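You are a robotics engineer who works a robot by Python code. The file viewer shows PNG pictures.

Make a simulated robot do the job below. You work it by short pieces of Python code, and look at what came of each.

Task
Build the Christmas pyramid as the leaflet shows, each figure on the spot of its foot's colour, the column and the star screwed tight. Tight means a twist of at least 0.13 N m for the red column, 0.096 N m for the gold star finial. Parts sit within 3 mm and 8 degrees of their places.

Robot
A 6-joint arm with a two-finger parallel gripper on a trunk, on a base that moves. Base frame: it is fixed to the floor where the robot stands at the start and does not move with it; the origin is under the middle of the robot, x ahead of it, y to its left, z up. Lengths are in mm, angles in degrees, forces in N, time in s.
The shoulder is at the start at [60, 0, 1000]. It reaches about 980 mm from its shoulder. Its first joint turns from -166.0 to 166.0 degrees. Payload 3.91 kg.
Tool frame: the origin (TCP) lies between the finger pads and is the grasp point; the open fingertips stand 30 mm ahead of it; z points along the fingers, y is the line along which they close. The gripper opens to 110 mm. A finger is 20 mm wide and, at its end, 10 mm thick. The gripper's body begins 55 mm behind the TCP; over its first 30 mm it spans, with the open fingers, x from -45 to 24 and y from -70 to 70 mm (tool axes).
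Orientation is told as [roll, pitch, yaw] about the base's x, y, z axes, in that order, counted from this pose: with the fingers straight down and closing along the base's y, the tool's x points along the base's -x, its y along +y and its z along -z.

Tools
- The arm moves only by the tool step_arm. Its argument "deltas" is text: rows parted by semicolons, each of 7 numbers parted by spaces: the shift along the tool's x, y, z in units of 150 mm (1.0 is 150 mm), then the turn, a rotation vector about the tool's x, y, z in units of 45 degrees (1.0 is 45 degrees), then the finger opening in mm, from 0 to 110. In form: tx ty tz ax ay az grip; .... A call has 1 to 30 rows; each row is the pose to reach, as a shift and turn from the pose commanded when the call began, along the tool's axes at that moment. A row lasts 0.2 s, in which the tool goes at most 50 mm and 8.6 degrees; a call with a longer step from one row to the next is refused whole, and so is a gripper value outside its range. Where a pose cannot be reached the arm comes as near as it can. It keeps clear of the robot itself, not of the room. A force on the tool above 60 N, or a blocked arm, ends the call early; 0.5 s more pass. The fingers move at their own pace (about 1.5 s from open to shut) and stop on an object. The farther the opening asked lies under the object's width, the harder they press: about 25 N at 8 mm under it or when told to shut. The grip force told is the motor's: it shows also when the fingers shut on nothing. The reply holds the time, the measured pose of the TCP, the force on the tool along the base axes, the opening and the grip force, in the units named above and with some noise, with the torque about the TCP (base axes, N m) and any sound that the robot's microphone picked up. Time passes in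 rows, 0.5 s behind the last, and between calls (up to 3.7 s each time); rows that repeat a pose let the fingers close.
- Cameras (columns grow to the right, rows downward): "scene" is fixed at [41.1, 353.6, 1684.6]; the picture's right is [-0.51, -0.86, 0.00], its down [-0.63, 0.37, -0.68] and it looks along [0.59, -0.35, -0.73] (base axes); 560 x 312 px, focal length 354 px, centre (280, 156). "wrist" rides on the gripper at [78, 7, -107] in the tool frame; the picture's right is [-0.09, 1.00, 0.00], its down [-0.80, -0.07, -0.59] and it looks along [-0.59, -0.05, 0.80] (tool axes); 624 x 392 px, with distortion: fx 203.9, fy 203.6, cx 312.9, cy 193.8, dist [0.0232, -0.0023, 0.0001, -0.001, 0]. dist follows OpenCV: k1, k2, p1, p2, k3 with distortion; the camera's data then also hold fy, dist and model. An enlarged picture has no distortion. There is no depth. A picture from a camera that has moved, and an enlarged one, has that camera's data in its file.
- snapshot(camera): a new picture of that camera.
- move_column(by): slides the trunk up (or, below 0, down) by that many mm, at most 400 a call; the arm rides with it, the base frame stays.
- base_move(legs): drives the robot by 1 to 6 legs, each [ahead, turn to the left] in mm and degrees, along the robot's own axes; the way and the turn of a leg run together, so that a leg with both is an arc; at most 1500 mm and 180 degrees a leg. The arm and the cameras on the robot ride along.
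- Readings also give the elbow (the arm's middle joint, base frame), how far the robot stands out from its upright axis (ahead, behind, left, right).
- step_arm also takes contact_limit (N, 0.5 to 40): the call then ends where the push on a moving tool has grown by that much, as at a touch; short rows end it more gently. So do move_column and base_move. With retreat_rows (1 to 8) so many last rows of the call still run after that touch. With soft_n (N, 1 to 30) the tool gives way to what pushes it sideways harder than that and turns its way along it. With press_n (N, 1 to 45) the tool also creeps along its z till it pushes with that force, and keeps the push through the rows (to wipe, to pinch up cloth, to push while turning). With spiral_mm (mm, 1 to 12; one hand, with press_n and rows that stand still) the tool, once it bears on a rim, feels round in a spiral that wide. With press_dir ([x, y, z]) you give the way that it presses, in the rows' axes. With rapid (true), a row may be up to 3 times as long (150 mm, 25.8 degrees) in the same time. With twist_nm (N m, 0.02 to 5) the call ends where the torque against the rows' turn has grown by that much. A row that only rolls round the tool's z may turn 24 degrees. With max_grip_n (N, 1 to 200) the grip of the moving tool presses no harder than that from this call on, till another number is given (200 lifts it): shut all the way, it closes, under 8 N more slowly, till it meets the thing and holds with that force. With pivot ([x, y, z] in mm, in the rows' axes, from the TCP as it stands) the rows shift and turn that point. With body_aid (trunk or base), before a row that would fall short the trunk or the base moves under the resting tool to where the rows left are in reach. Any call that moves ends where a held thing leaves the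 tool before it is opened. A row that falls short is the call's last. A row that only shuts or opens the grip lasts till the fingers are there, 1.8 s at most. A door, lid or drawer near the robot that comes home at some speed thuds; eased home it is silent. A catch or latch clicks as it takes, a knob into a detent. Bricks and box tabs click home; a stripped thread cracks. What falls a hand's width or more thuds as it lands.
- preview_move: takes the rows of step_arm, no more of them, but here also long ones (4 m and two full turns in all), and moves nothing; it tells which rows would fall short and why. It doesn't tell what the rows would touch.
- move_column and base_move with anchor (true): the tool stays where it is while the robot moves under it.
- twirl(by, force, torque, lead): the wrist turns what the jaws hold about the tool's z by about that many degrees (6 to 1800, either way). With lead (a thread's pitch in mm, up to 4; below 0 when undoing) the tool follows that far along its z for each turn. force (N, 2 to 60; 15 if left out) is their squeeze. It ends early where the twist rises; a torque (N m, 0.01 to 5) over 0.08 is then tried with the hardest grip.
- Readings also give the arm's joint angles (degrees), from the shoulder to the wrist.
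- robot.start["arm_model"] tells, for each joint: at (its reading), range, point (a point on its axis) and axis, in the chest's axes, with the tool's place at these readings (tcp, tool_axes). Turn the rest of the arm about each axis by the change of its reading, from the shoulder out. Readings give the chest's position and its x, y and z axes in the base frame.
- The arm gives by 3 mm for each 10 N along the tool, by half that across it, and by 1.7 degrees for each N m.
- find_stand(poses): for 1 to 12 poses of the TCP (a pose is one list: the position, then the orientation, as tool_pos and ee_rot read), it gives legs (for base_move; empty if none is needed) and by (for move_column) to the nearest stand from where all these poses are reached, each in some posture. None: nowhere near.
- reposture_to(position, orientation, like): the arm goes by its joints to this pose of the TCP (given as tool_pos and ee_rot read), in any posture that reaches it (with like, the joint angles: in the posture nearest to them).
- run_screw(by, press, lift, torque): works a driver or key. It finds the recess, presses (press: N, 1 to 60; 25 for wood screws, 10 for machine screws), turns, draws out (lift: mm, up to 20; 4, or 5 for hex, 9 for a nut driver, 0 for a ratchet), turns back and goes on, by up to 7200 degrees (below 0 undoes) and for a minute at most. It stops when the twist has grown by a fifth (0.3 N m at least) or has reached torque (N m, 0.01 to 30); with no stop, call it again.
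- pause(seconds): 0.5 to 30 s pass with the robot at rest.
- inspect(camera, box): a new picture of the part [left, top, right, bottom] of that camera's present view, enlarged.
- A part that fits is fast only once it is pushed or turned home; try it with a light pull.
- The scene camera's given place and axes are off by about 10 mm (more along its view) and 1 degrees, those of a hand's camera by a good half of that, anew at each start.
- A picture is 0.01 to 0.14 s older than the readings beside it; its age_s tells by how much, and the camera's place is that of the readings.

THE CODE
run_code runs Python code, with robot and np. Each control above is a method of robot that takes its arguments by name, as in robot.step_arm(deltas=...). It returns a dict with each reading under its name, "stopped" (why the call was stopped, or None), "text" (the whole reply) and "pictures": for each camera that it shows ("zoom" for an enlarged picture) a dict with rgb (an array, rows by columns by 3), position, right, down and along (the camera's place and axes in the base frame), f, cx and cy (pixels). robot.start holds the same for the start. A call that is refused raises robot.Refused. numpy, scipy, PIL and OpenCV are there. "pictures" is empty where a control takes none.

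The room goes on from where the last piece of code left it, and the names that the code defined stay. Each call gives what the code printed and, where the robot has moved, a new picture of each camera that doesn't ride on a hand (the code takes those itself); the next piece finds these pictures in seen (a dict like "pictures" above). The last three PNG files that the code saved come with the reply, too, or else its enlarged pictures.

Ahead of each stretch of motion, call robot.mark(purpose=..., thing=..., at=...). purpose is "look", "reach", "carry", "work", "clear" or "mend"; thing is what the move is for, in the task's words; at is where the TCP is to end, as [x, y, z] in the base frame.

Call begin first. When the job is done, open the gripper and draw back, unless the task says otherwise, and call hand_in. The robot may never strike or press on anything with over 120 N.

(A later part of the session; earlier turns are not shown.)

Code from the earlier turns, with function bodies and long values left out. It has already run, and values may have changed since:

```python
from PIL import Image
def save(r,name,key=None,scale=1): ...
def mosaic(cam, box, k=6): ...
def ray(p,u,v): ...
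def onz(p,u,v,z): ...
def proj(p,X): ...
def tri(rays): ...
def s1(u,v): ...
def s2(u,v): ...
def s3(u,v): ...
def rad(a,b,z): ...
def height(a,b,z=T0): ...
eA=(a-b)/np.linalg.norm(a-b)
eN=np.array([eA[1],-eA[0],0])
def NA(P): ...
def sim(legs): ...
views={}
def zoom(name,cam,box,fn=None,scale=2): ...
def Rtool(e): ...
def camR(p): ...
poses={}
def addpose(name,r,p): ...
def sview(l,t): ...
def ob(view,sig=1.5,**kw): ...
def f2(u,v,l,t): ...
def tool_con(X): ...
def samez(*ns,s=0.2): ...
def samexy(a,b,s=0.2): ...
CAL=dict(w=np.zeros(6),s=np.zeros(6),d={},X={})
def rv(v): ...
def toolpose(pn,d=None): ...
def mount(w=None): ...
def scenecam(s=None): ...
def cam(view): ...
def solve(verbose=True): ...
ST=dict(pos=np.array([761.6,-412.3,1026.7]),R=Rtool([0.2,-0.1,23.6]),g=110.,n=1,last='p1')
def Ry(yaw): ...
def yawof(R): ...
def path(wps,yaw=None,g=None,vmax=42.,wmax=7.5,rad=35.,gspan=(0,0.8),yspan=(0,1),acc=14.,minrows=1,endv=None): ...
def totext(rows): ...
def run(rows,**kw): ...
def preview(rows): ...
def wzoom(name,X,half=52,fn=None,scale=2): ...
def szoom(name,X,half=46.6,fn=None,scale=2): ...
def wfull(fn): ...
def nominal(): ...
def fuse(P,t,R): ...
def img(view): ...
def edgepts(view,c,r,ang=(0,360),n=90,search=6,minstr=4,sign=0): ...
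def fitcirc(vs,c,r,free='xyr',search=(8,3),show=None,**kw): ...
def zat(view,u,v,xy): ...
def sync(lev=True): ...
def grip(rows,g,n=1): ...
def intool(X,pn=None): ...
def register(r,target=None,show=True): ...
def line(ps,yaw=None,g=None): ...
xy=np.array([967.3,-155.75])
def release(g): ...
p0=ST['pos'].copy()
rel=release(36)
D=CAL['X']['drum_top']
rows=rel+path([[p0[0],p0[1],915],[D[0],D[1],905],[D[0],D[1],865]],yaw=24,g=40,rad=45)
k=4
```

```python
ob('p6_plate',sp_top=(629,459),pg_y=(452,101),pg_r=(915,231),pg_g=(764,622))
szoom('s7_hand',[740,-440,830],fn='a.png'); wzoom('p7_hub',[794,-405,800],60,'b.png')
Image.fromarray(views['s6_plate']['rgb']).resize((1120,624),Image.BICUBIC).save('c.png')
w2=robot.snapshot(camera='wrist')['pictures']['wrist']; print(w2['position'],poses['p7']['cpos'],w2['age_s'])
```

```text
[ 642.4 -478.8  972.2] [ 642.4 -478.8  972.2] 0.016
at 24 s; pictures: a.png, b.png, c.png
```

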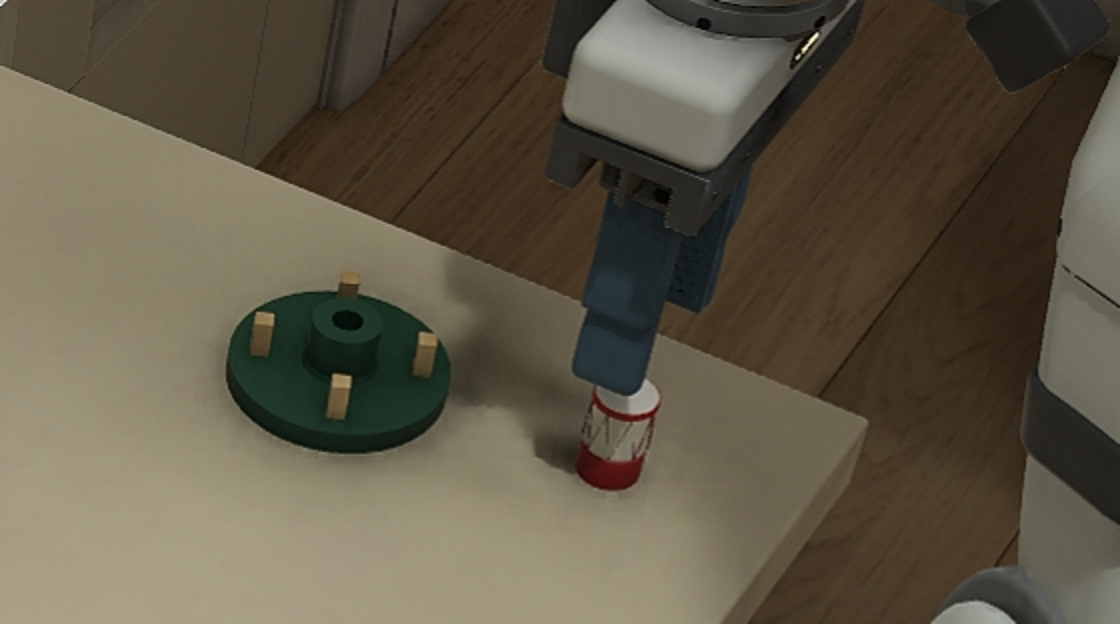

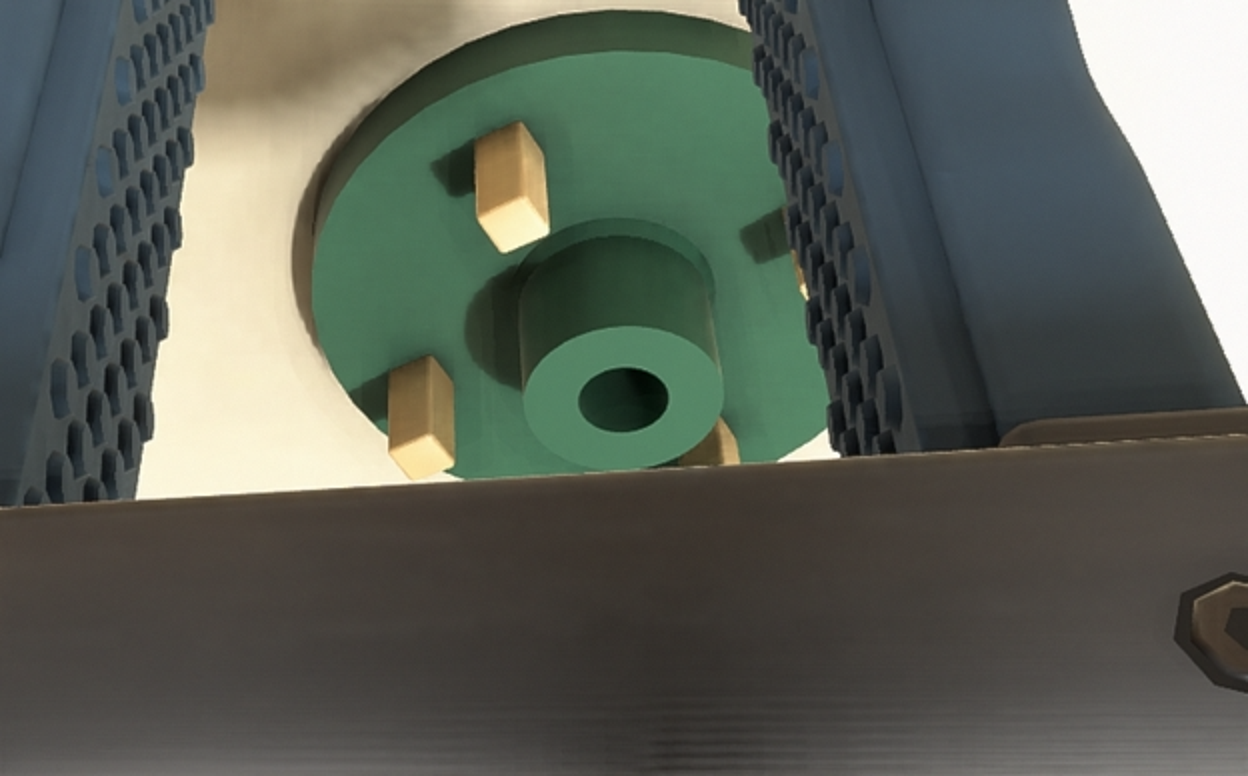

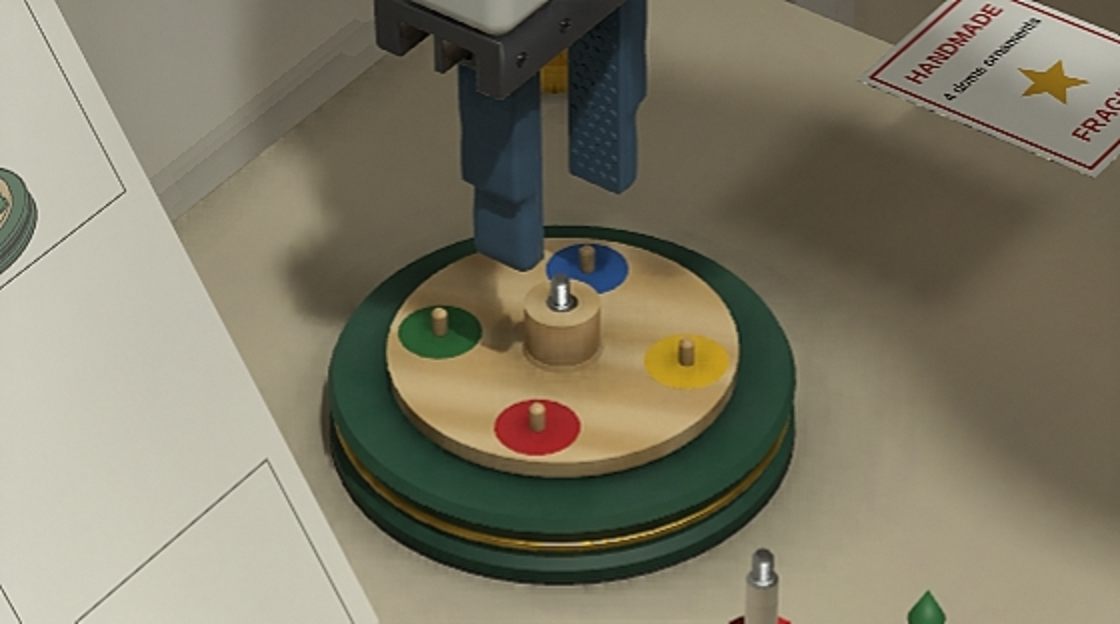

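```python
ob('s6_plate',sp_top=(560,279),pg_y=(687,343),pg_r=(538,407),pg_g=(440,313),pg_b=(588,250),T_c2=(498,99),T_d2=(503,38),sig=1.8)
samez('pg_y','pg_b')
ob('p7_drum',drum_top=(625,427),sig=2.5); ob('p7_hub',hub_hole=(623,399),hub_a=(515,225),hub_c=(422,457),sig=2)
ob('s7_hand',T_c2=(694,236),T_d2=(706,180),sig=2.5)
solve(); print(toolpose('p7')[0],CAL['d']['p7'],CAL['d']['p6'])
for n in ['sp_top','pg_y','pg_r','pg_g','pg_b','drum_top']: print(n,CAL['X'][n],CAL['sd'][n])
x=fitcirc([('p7_drum',(0,360)),('p1_hub',(0,360))],CAL['X']['drum_top'],9.7,'xyzr',search=(5,2.5),sign=-1)
xb=fitcirc('p7_drum',[x[0],x[1],777.5],10,'zr',search=(8,2.5),ang=(130,280),sign=1)
xb=fitcirc('p7_drum',[x[0],x[1],777.5],10,'xyr',search=(8,2.5),ang=(130,280),sign=1)
sync()
rows=path([[x[0],x[1],813.5]],yaw=24,g=34,acc=8); rows=grip(rows+[rows[-1]],11)
robot.mark(purpose='reach',thing='drum figure',at=[x[0],x[1],813.5])
r=run(rows)
wzoom('p8_drum',[x[0],x[1],795],60,'a.png')
```

```text
wrist [-2.4  -2.77  2.39 -0.05  0.36 -0.25] +- [0.27 0.2  0.3  0.07 0.09 0.06]
scene [ 5.32  2.82 -9.19  0.07 -0.24  0.26] +- [1.37 2.21 1.59 0.09 0.07 0.07]
rms 0.5792320669371978
  out m4 T_c2 [-3.22 -0.66]
[ 716.7  -452.53  864.59] [ 0.28  0.14 -0.03 -0.02 -0.05  0.01] [ 0.57 -0.12  0.49 -0.02  0.03 -0.  ]
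sp_top [ 966.81 -156.09  838.4 ] [0.54 0.33 0.76]
pg_y [ 940.12 -186.78  818.9 ] [0.42 0.34 0.66]
pg_r [ 936.14 -130.21  818.97] [0.4  0.36 0.66]
pg_g [ 992.51 -126.37  818.88] [0.56 0.4  0.67]
pg_b [ 996.12 -182.99  818.9 ] [1.07 0.8  0.69]
drum_top [ 717.02 -452.01  809.06] [0.36 0.34 0.62]
circle [ 717.46 -451.8   808.61    9.69] n 180 inl 180 med 0.13
circle [ 717.46 -451.8   777.12   10.04] n 90 inl 90 med 0.09
circle [ 717.32 -451.85  777.5    10.02] n 90 inl 90 med 0.09
p8 t 25.7 pos [718.2, -452.6, 810.8] rot [-0.1, -0.1, 24.0] | from cam [ 718.61 -451.79  811.01] [-0.05 -0.15 23.96] | F [0.6, 0.0, -0.2] M [0.04, 0.05, 0.0] w 18.9 gf 20.6 stopped: None
    mean force: [-0.06, -0.21, -0.1] | joint angles: [50.5, 23.7, 0.0, 136.1, 0.0, 20.1, -51.0] | joints allow a turn about the tool's z of: [220.0, -120.0]
    target [ 717.46 -451.8   813.5 ] [ 0.  0. 24.] err(read) [ 0.93 -0.41 -2.61] err(cam) [ 1.15  0.01 -2.49]
at 26 s; pictures: scene, a.png
```

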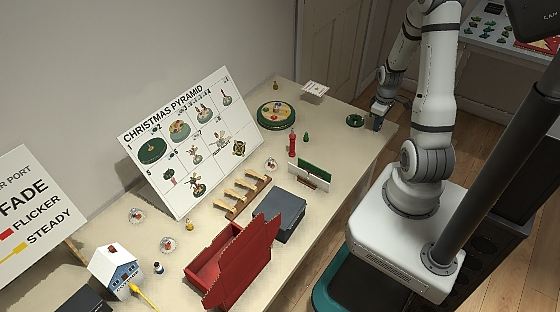

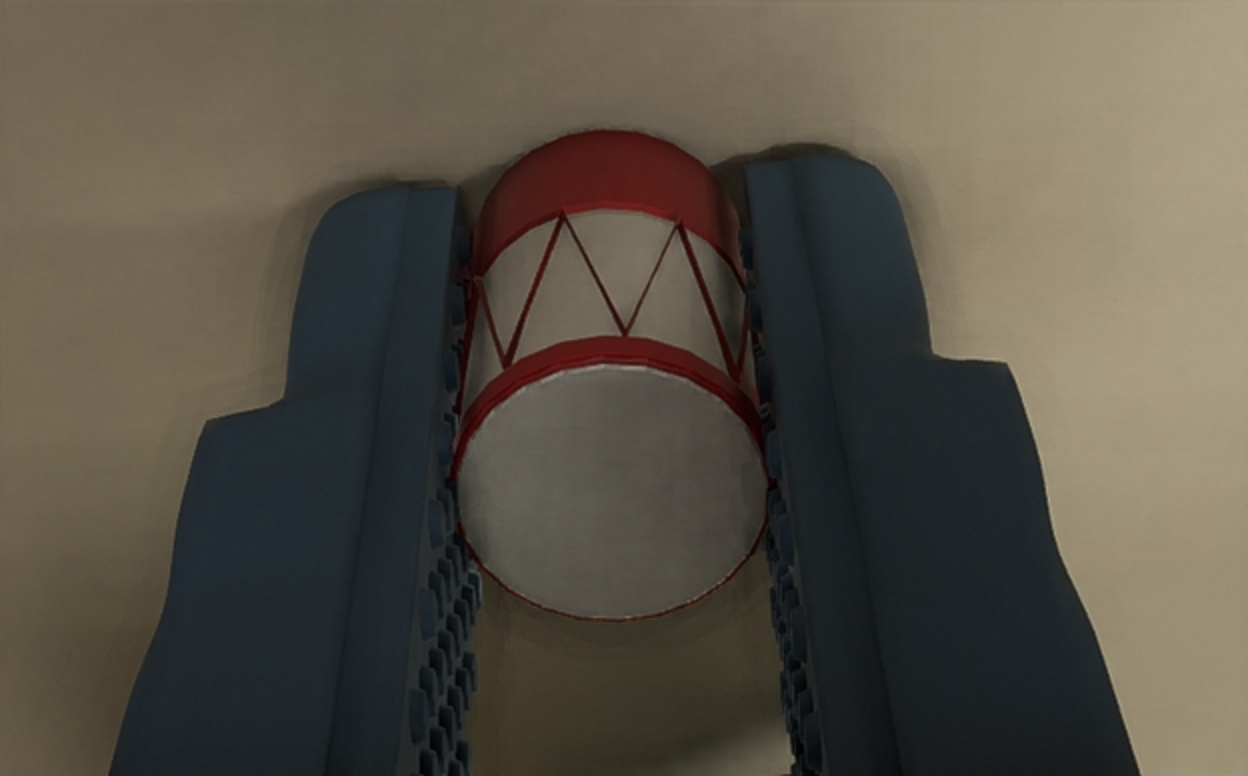

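```python
xt=fitcirc('p8_drum',[717.4,-451.8,808.7],9.69,'xyz',search=(6,2.5),sign=-1); print(intool(xt))
xb=fitcirc('p8_drum',[xt[0],xt[1],xt[2]-31.4],10.03,'xy',search=(6,2.5),ang=(140,270),sign=1); print(intool(xb))
ST['pos']=np.array([718.2,-451.9,810.9]); ST['R']=Rtool([-0.05,-0.05,24])
held=intool(xb); held[:2]=intool(xt)[:2]
def tcp_for(X,held,yaw): return np.array(X,float)-Ry(yaw)@held
PG=CAL['X']['pg_r']; PZ=811.3
hov=tcp_for([PG[0],PG[1],PZ+26],held,24); print(hov)
def settle(rows): return rows+[rows[-1]]
rows=settle(path([[722,-447,915],[hov[0],hov[1],915],hov],yaw=24,rad=50))
print([np.round(r_[0]) for r_ in rows])
robot.mark(purpose='carry',thing='drum figure',at=list(tcp_for([PG[0],PG[1],PZ],held,24)))
r=run(rows)
wzoom('p9',[PG[0],PG[1],PZ+22],60,'a.png'); szoom('s9',[PG[0],PG[1],825],fn='b.png'); wfull('c.png')
```

```text
circle [ 717.76 -452.64  807.87    9.69] n 89 inl 86 med 0.23
[ 0.75 -0.12  3.02]
circle [ 717.61 -452.66  776.47   10.03] n 86 inl 85 med 0.14
[ 0.97 -0.05 34.42]
[ 936.78 -129.79  871.72]
[array([ 718., -452.,  818.]), array([ 719., -451.,  838.]), array([ 721., -449.,  873.]), array([ 732., -432.,  907.]), array([ 755., -399.,  915.]), array([ 778., -364.,  915.]), array([ 801., -330.,  915.]), array([ 824., -296.,  915.]), array([ 848., -261.,  915.]), array([ 871., -227.,  915.]), array([ 894., -193.,  915.]), array([ 917., -158.,  914.]), array([ 934., -134.,  898.]), array([ 937., -130.,  879.]), array([ 937., -130.,  872.]), array([ 937., -130.,  872.])]
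p9 t 29.1 pos [937.2, -127.9, 870.6] rot [-0.1, -0.1, 24.0] | from cam [ 936.05 -128.62  870.04] [ 0.04 -0.1  24.01] | F [0.4, -0.3, 0.3] M [0.0, -0.03, 0.03] w 18.9 gf 20.1 stopped: None
    joint angles: [6.7, 35.9, 0.0, 97.3, -0.1, 46.7, -7.2] | joints allow a turn about the tool's z of: [180.0, -160.0]
    target [ 936.78 -129.79  871.72] [ 0.  0. 24.] err(read) [-0.13  1.47 -1.4 ] err(cam) [-0.73  1.17 -1.69]
at 29 s; pictures: scene, a.png, b.png, c.png
```

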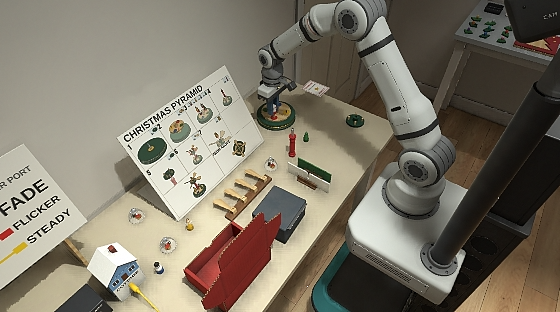

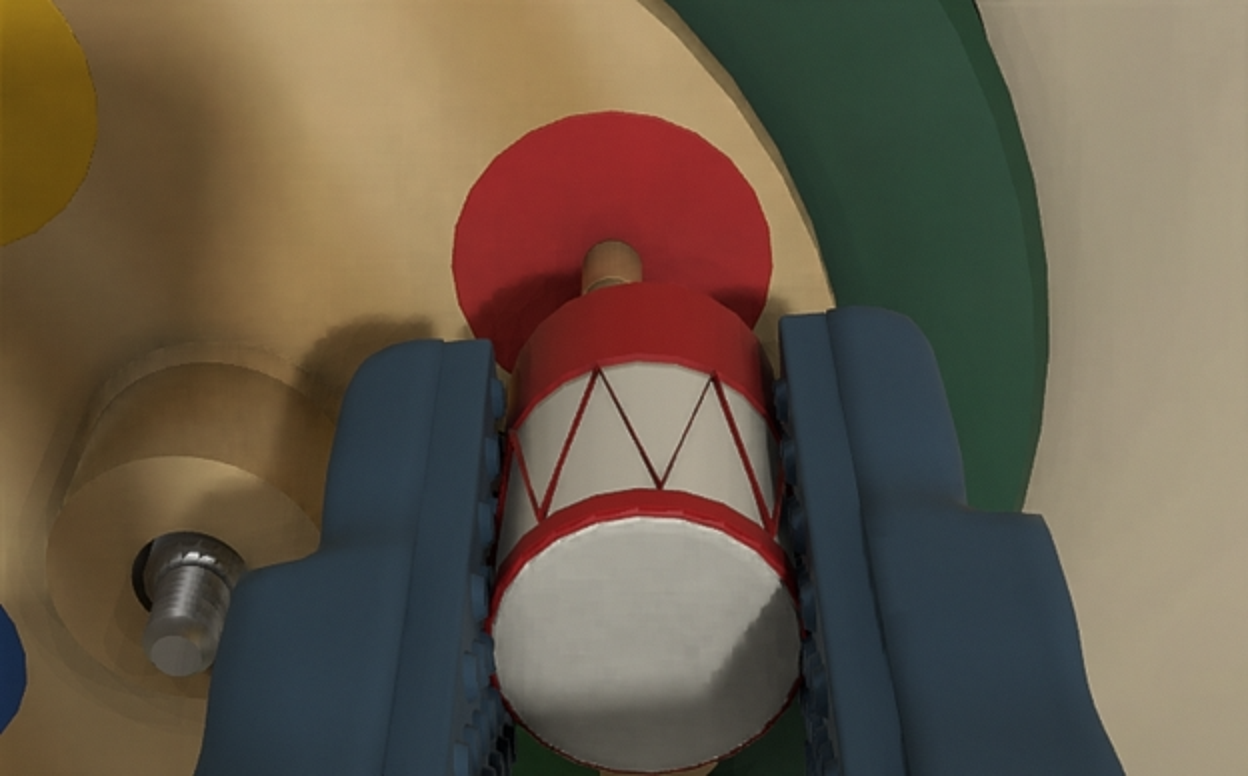

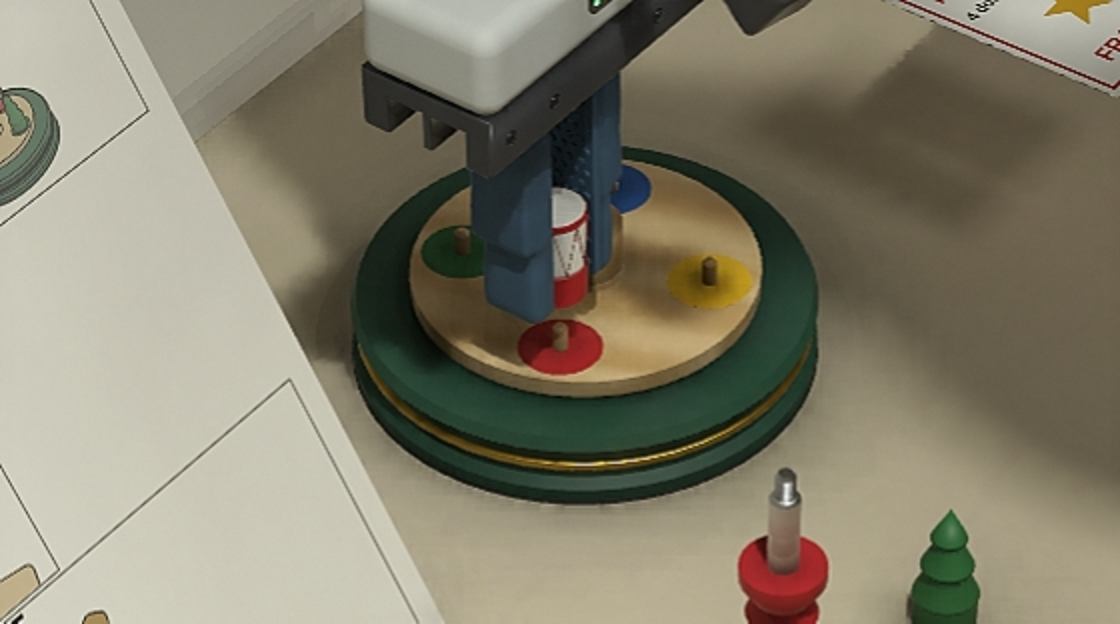

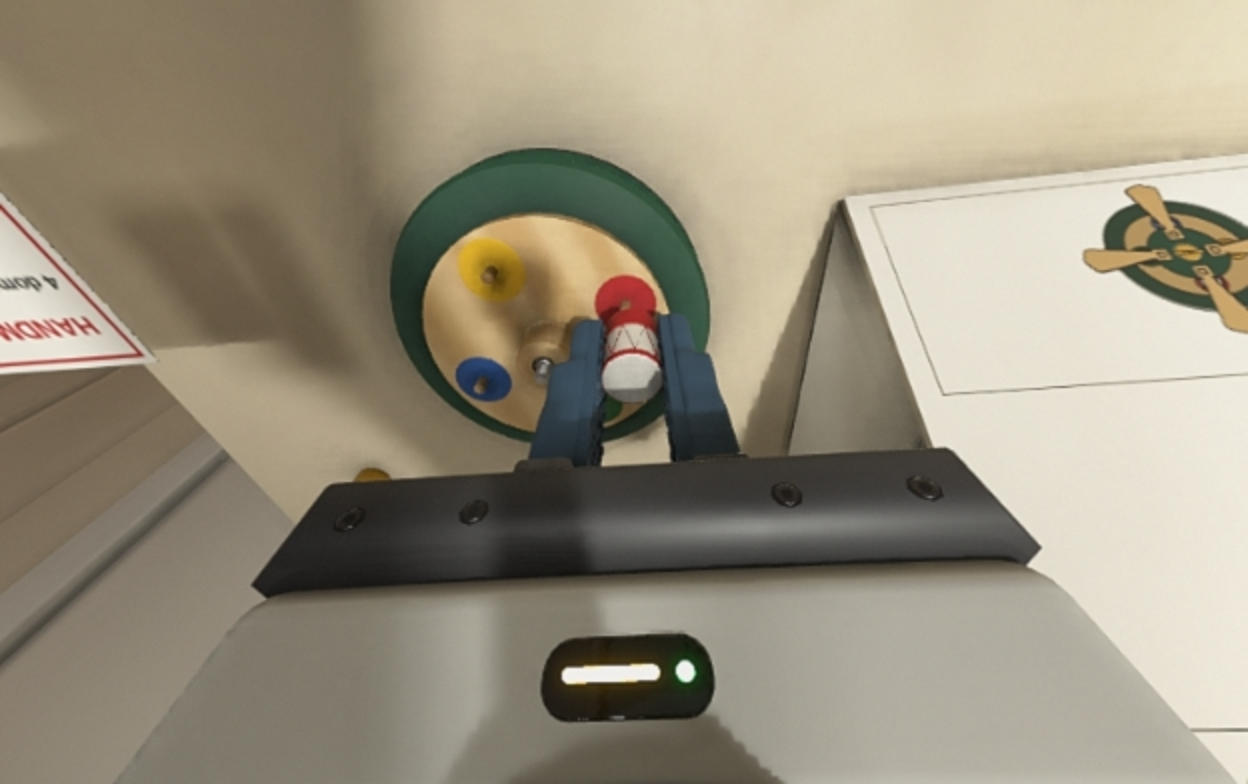

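```python
s=fitcirc('p9',[PG[0],PG[1],PZ],13.43,'xyz',search=(10,2.5),ang=(80,330)); print(intool(s))
s_=fitcirc('p9',[PG[0],PG[1],PZ],13.43,'xyr',search=(10,2.5),ang=(80,330)); print(intool(s_))
tp,tR=toolpose('p9')
xt=fitcirc('p9',tp+tR@[0.75,-0.1,3.0],9.69,'xyz',search=(6,2.5),sign=-1); print(intool(xt))
xb=fitcirc('p9',[xt[0],xt[1],xt[2]-31.4],10.03,'xy',search=(6,2.5),ang=(140,270)); print(intool(xb))
wzoom('p9w',[967,-156,815],110,'a.png')
for k in 'yb':
    P=CAL['X']['pg_'+k]; fitcirc('p9w',[P[0],P[1],PZ],13.43,'xyz',search=(6,2.5))
fitcirc('p6_plate',[PG[0],PG[1],PZ],13.43,'xyz',search=(6,2.5))
wzoom('p9leaf',[835,40,830],70,'b.png')
```

```text
circle [ 936.88 -130.83  810.92   13.43] n 87 inl 86 med 0.16
[ 0.92 -2.36 59.4 ]
circle [ 936.72 -130.89  811.3    13.4 ] n 87 inl 86 med 0.16
[ 1.09 -2.34 59.02]
circle [ 936.11 -128.72  867.2     9.69] n 82 inl 70 med 0.31
[ 0.66 -0.15  3.12]
circle [ 935.93 -128.73  835.8    10.03] n 74 inl 73 med 0.14
[ 0.89 -0.06 34.52]
circle [ 940.95 -187.36  810.95   13.43] n 90 inl 90 med 0.09
circle [ 997.84 -183.45  810.21   13.43] n 90 inl 90 med 0.09
circle [ 936.01 -130.21  810.97   13.43] n 90 inl 90 med 0.1
at 29 s; pictures: a.png, b.png
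```

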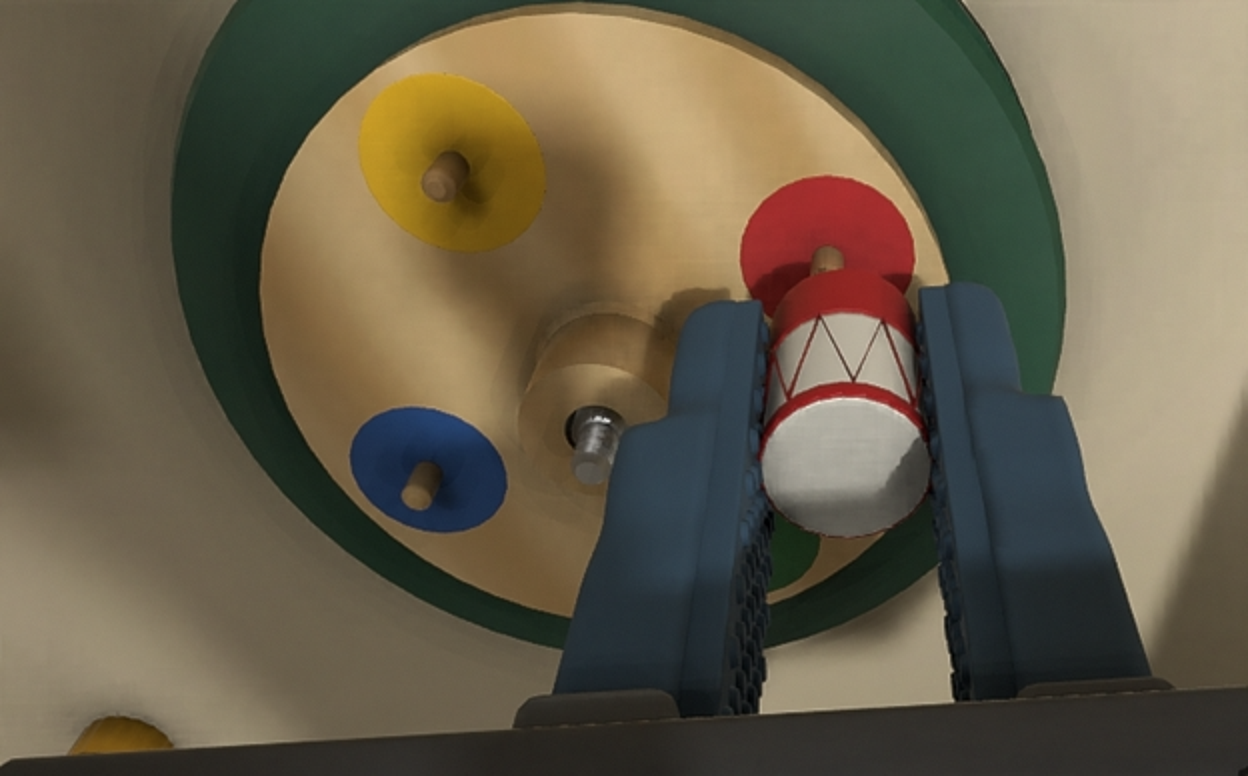

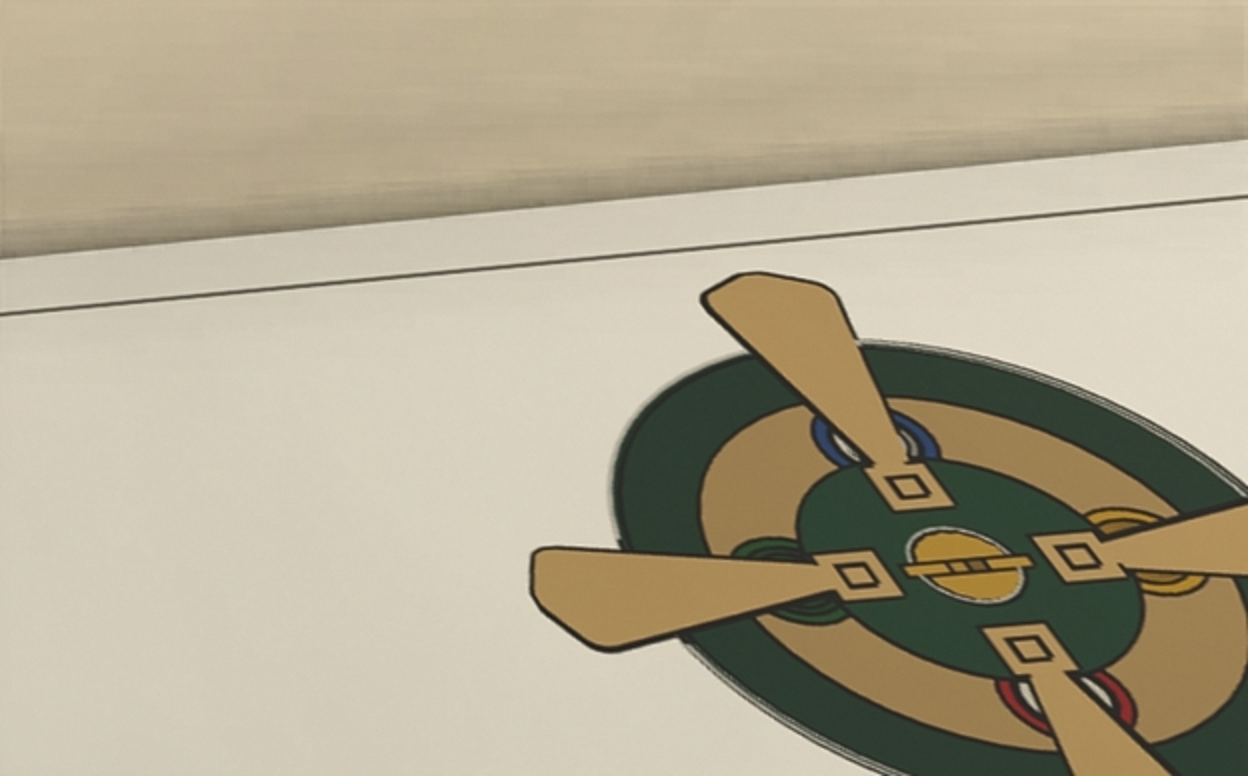

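```python
def insert(dxy,depth,over=2.5,first=10,limit=5,**kw):
    """from a settled hover: shift by dxy (tool axes) in the first rows, then straight down by depth+over"""
    tp,tR=toolpose(ST['last']); R=Ry(ST['yaw']); ST['pos']=tp.copy(); ST['R']=R; ST['yaw_next']=ST['yaw']
    zs=[3.0,7.0]+list(np.arange(11,depth-1.5,3.5))+list(np.arange(depth-0.5,depth+over+0.01,1.0))
    rows=[]
    for i,z in enumerate(zs):
        f=min(1,(i+1)/2); rows.append((tp+R@np.array([dxy[0]*f,dxy[1]*f,z]),R,ST['g']))
    z0=tp[2]; r=run(rows,contact_limit=limit,**kw); print('went down',z0-toolpose(ST['last'])[0][2],'of',depth); return r
robot.mark(purpose='carry',thing='drum figure',at=[937.5,-130.5,845.5])
r=insert([0.05,-2.3],24.9)
wzoom('p10',[PG[0],PG[1],PZ+12],60,'a.png'); szoom('s10',[PG[0],PG[1],825],fn='b.png')
s=fitcirc('p10',[PG[0],PG[1],PZ],13.43,'xyz',search=(10,2.5),ang=(150,260)); print(intool(s))
```

```text
p10 t 31.4 pos [935.3, -131.5, 845.2] rot [-0.1, -0.1, 24.0] | from cam [ 937.14 -130.36  844.71] [-0.07 -0.22 23.97] | F [-0.2, 0.2, 0.7] M [-0.02, -0.01, -0.01] w 18.9 gf 19.9 stopped: None
    joint angles: [7.1, 38.2, 0.0, 98.0, -0.1, 43.7, -7.5] | joints allow a turn about the tool's z of: [180.0, -160.0]
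    target [ 937.54 -130.44  842.92] [ 0.  0. 24.] err(read) [-1.37 -0.51  1.99] err(cam) [-0.4   0.08  1.79]
went down 25.40737294278108 of 24.9
circle [ 935.14 -131.05  809.75   13.43] n 90 inl 90 med 0.17
[ 1.08  0.39 35.16]
at 31 s; pictures: scene, a.png, b.png
```

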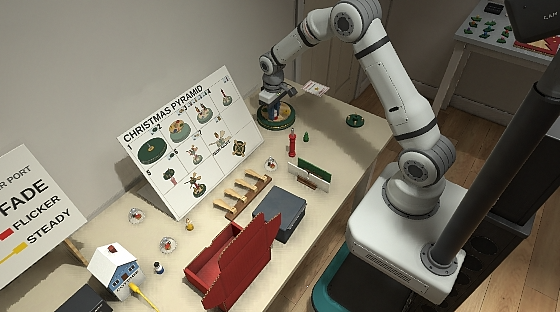

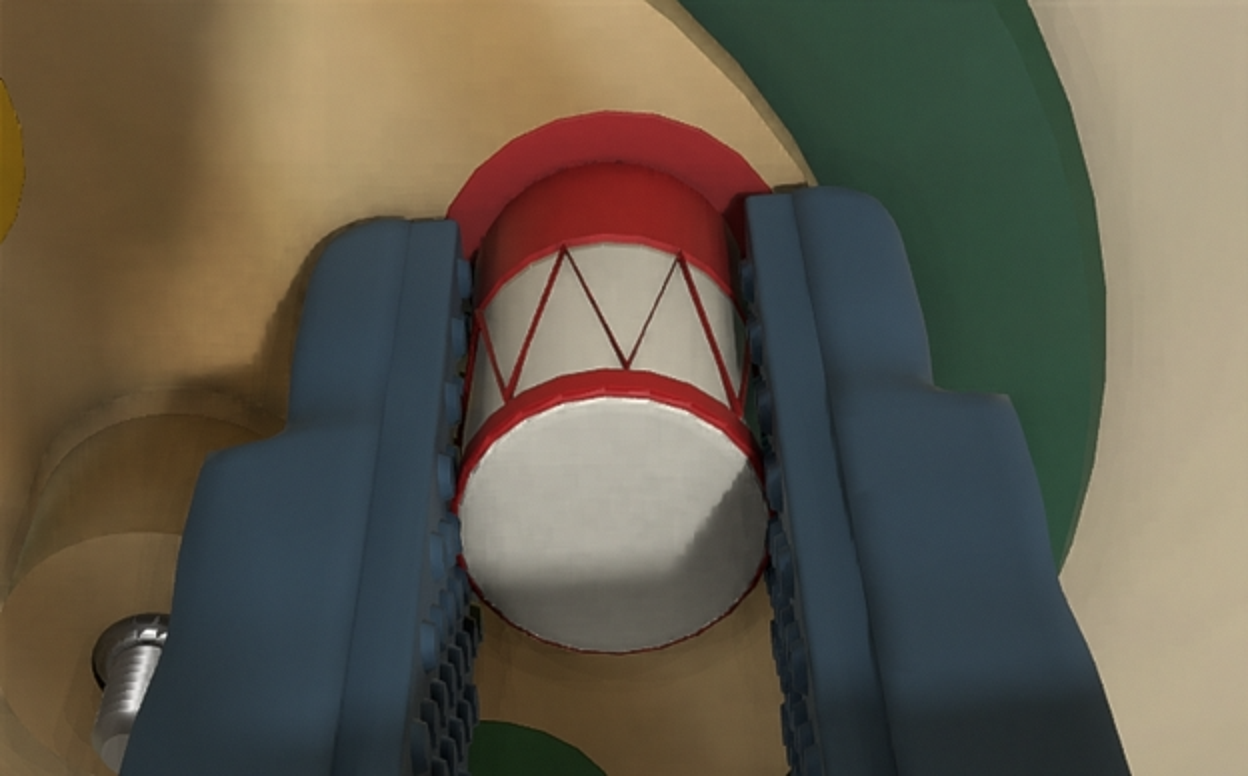

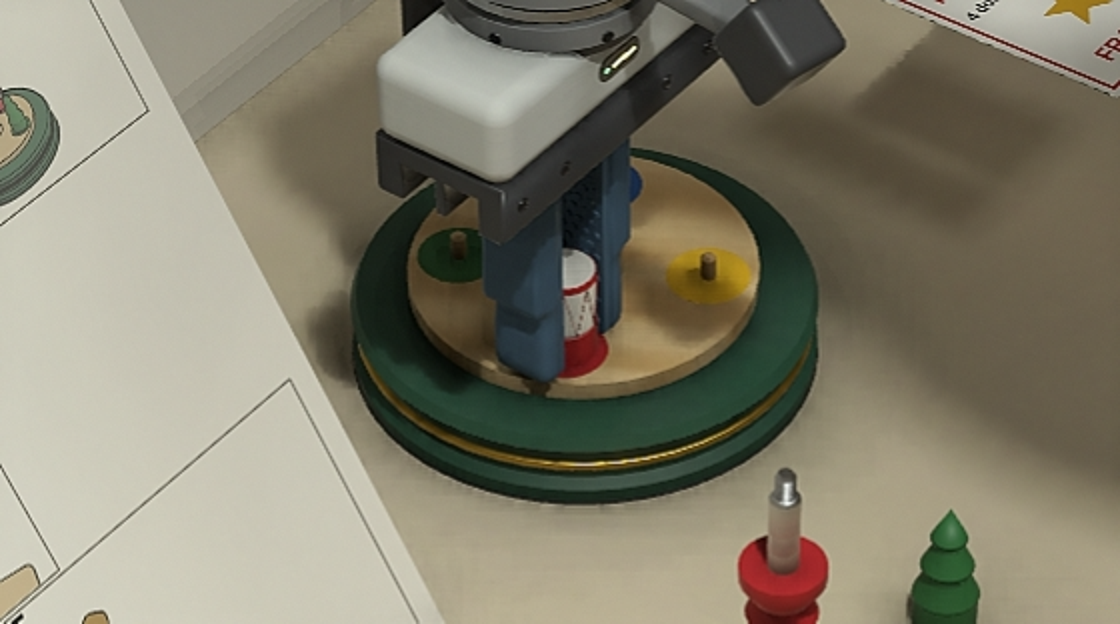

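```python
def trel(ds,g=None):
    R=Ry(ST['yaw']); ST['R']=R; ST['yaw_next']=ST['yaw']
    return [(ST['pos']+R@np.array(d,float),R,ST['g'] if g is None else g) for d in ds]
ST['pos']=toolpose('p10')[0].copy()
robot.mark(purpose='work',thing='drum figure',at=[936.5,-131,843])
r=run(trel([[0,0,1],[0,0,2],[0,0,3]]),contact_limit=6)
wzoom('p11',[PG[0],PG[1],PZ+12],60,'a.png'); szoom('s11',[PG[0],PG[1],825],fn='b.png')
s=fitcirc('p11',[PG[0],PG[1],PZ-1.5],13.43,'xyz',search=(10,2.5),ang=(150,260)); print(intool(s))
szoom('s11_angel',[662,305,800],fn='c.png',scale=3)
```

```text
p11 t 32.6 pos [935.4, -131.4, 845.1] rot [-0.1, -0.1, 24.0] | from cam [ 937.31 -130.22  844.59] [-0.06 -0.21 23.99] | F [0.2, 0.7, 1.5] M [0.02, -0.01, -0.04] w 18.9 gf 19.9 stopped: stopped in row 3: the force on the tool changed by as much as was asked; the commanded pose now lies on the row's line, as far along as the tool got
    joint angles: [7.1, 38.2, 0.0, 98.0, -0.1, 43.8, -7.5] | joints allow a turn about the tool's z of: [180.0, -160.0] | stopped in row 3: the force on the tool changed by as much as was asked; the commanded pose now lies on the row's line, as far along as the tool got
circle [ 935.19 -131.02  809.79   13.43] n 90 inl 90 med 0.16
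[ 1.19  0.34 35.01]
at 33 s; pictures: scene, a.png, b.png, c.png
```

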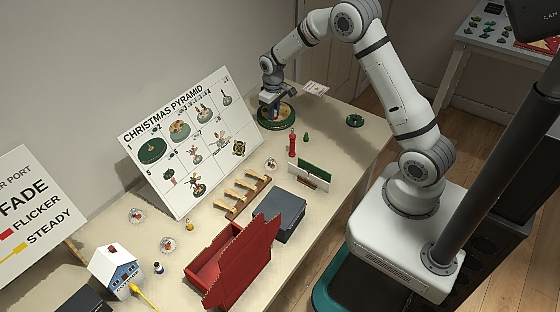

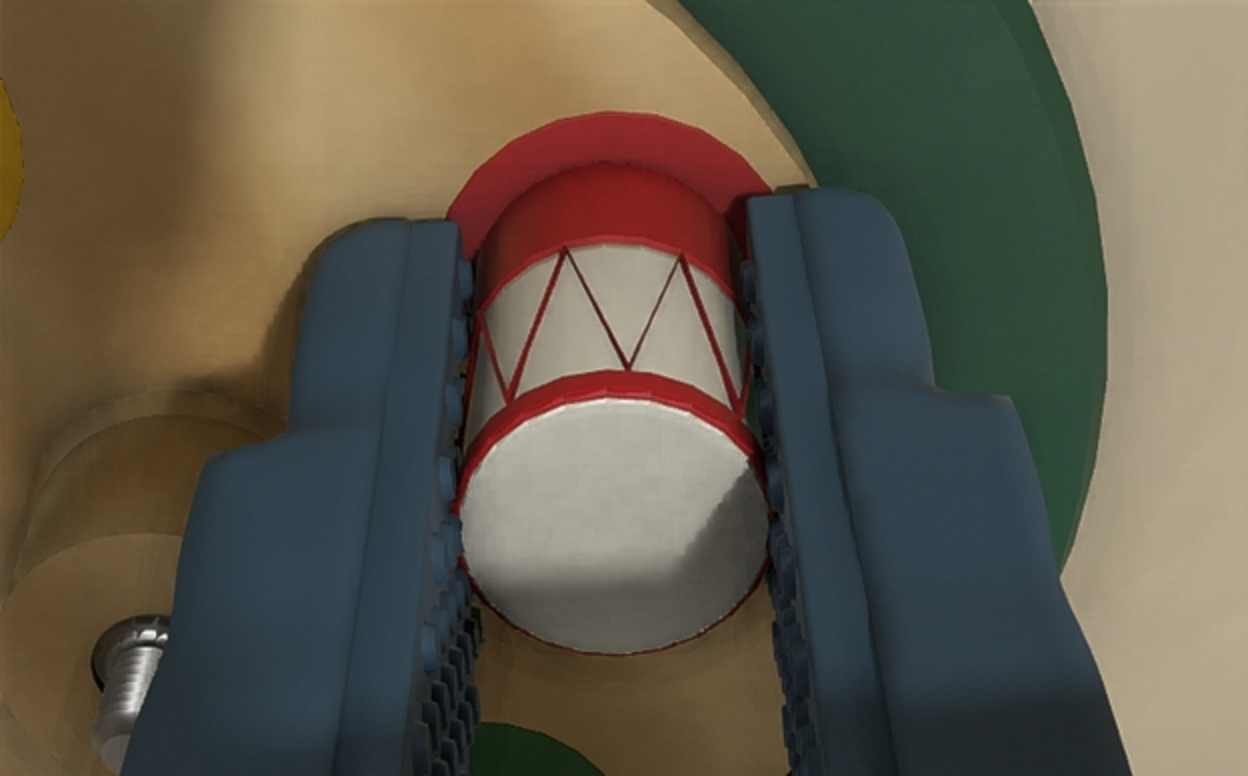

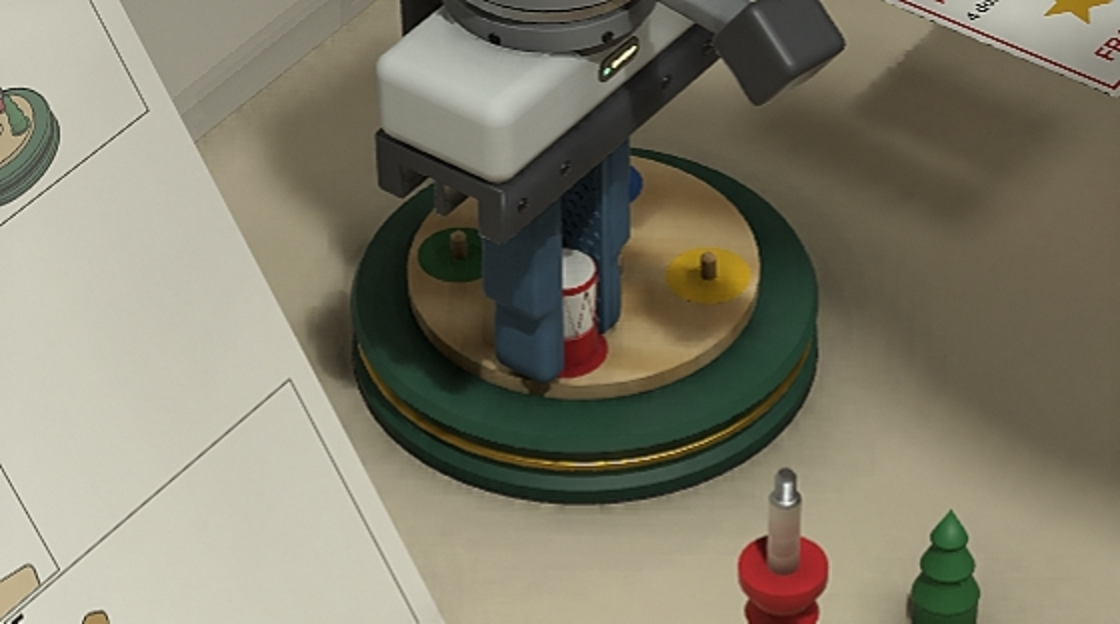

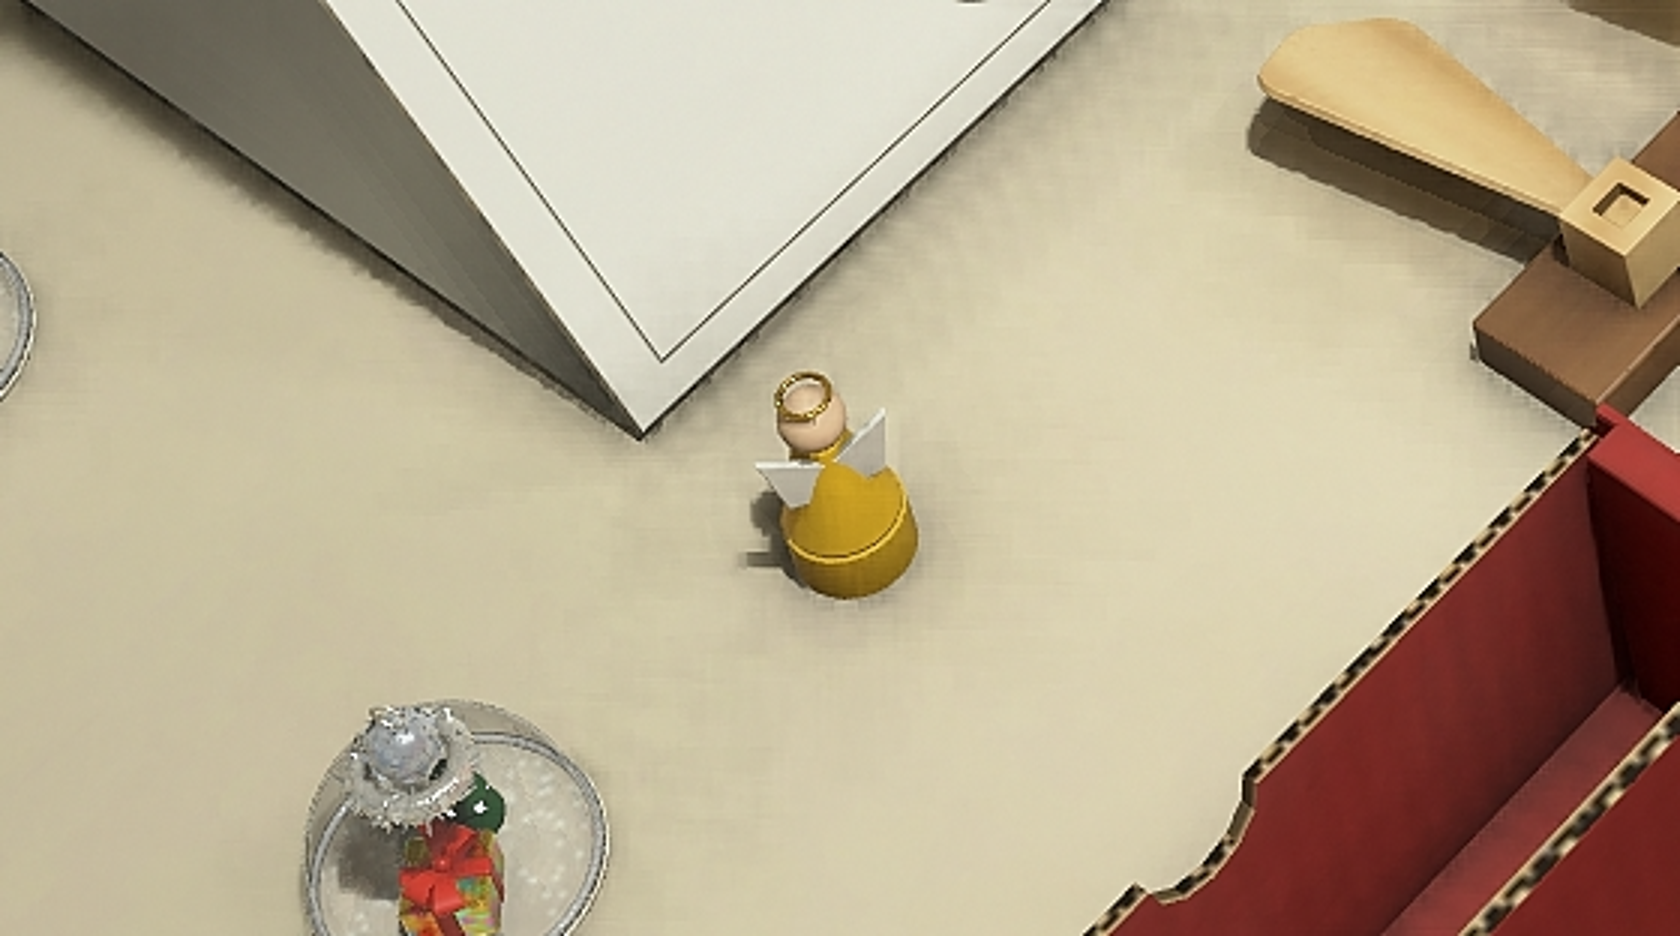

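```python
views['s11_angel']['sc']=3
C=cam('s11_angel'); TZ=777.3
halo=CAL['X']['halo']
af=fitcirc('s11_angel',[halo[0],halo[1],TZ],10,'xy',search=(8,2.5),ang=(110,230),sign=1)
wl,wr=onz(C,757,463,TZ+36),onz(C,884,410,TZ+36); print(wl,wr,np.linalg.norm(wl-wr),'wing axis',np.degrees(np.arctan2(*(wl-wr)[1::-1])),(wl+wr)/2-af[:3])
print(zat('s11_angel',803,397,af[:2]),zat('s11_angel',850,505,af[:2]))
p0=ST['pos'].copy()
robot.mark(purpose='clear',thing='drum figure',at=[p0[0],p0[1],900])
rel=release(27); ST['g']=27
r=run(rel+path([[p0[0],p0[1],900]],yaw=24,g=30,gspan=(0.5,1)))
wzoom('p12',[967,-156,815],100,'a.png')
def XY(N,A,z): return N*eN+A*eA+[0,0,z]
rows=settle(path([XY(760,-440,955),XY(720,-60,945),[af[0],af[1],930],[af[0],af[1],880]],yaw=80,g=38,rad=60,vmax=46))
print(len(rows)); preview(rows)
robot.mark(purpose='reach',thing='angel figure',at=[af[0],af[1],810])
r=run(rows)
wzoom('p13',[af[0],af[1],800],60,'b.png'); wfull('c.png')
```

```text
circle [662.51 306.5  777.3   10.  ] n 90 inl 90 med 0.11
[660.1  316.77 813.3 ] [659.33 295.95 813.3 ] 20.83506983998263 wing axis 87.90205957350865 [-2.8  -0.14 36.  ]
[662.53 306.7  821.09] [662.42 305.35 788.76]
p12 t 34.4 pos [939.0, -130.4, 898.6] rot [-0.3, 0.2, 24.4] | from cam [ 937.47 -128.68  898.39] [-0.28 -0.04 24.49] | F [-0.8, -0.1, -0.3] M [-0.04, 0.01, 0.02] w 30.1 gf 0.1 stopped: None
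    joint angles: [6.9, 33.6, 0.0, 96.0, -0.4, 50.3, -7.7] | joints allow a turn about the tool's z of: [180.0, -160.0]
    target [ 936.81 -130.53  900.  ] [ 0.  0. 24.] err(read) [ 1.33  0.91 -1.59] err(cam) [ 0.66  1.85 -1.61]
17
every row is in reach
p13 t 38.1 pos [662.4, 305.6, 877.7] rot [0.1, 0.2, 80.1] | from cam [661.1  305.36 878.42] [ 0.08  0.13 80.2 ] | F [-0.2, -0.6, -0.4] M [0.02, -0.02, 0.0] w 38.0 gf 0.1 stopped: None
    joint angles: [-42.7, 46.7, 0.0, 75.2, 0.0, 58.3, -14.0] | joints allow a turn about the tool's z of: [180.0, -150.0]
    target [662.51 306.5  880.  ] [ 0.  0. 80.] err(read) [-0.75 -1.07 -1.97] err(cam) [-1.41 -1.15 -1.58]
at 38 s; pictures: scene, a.png, b.png, c.png
```

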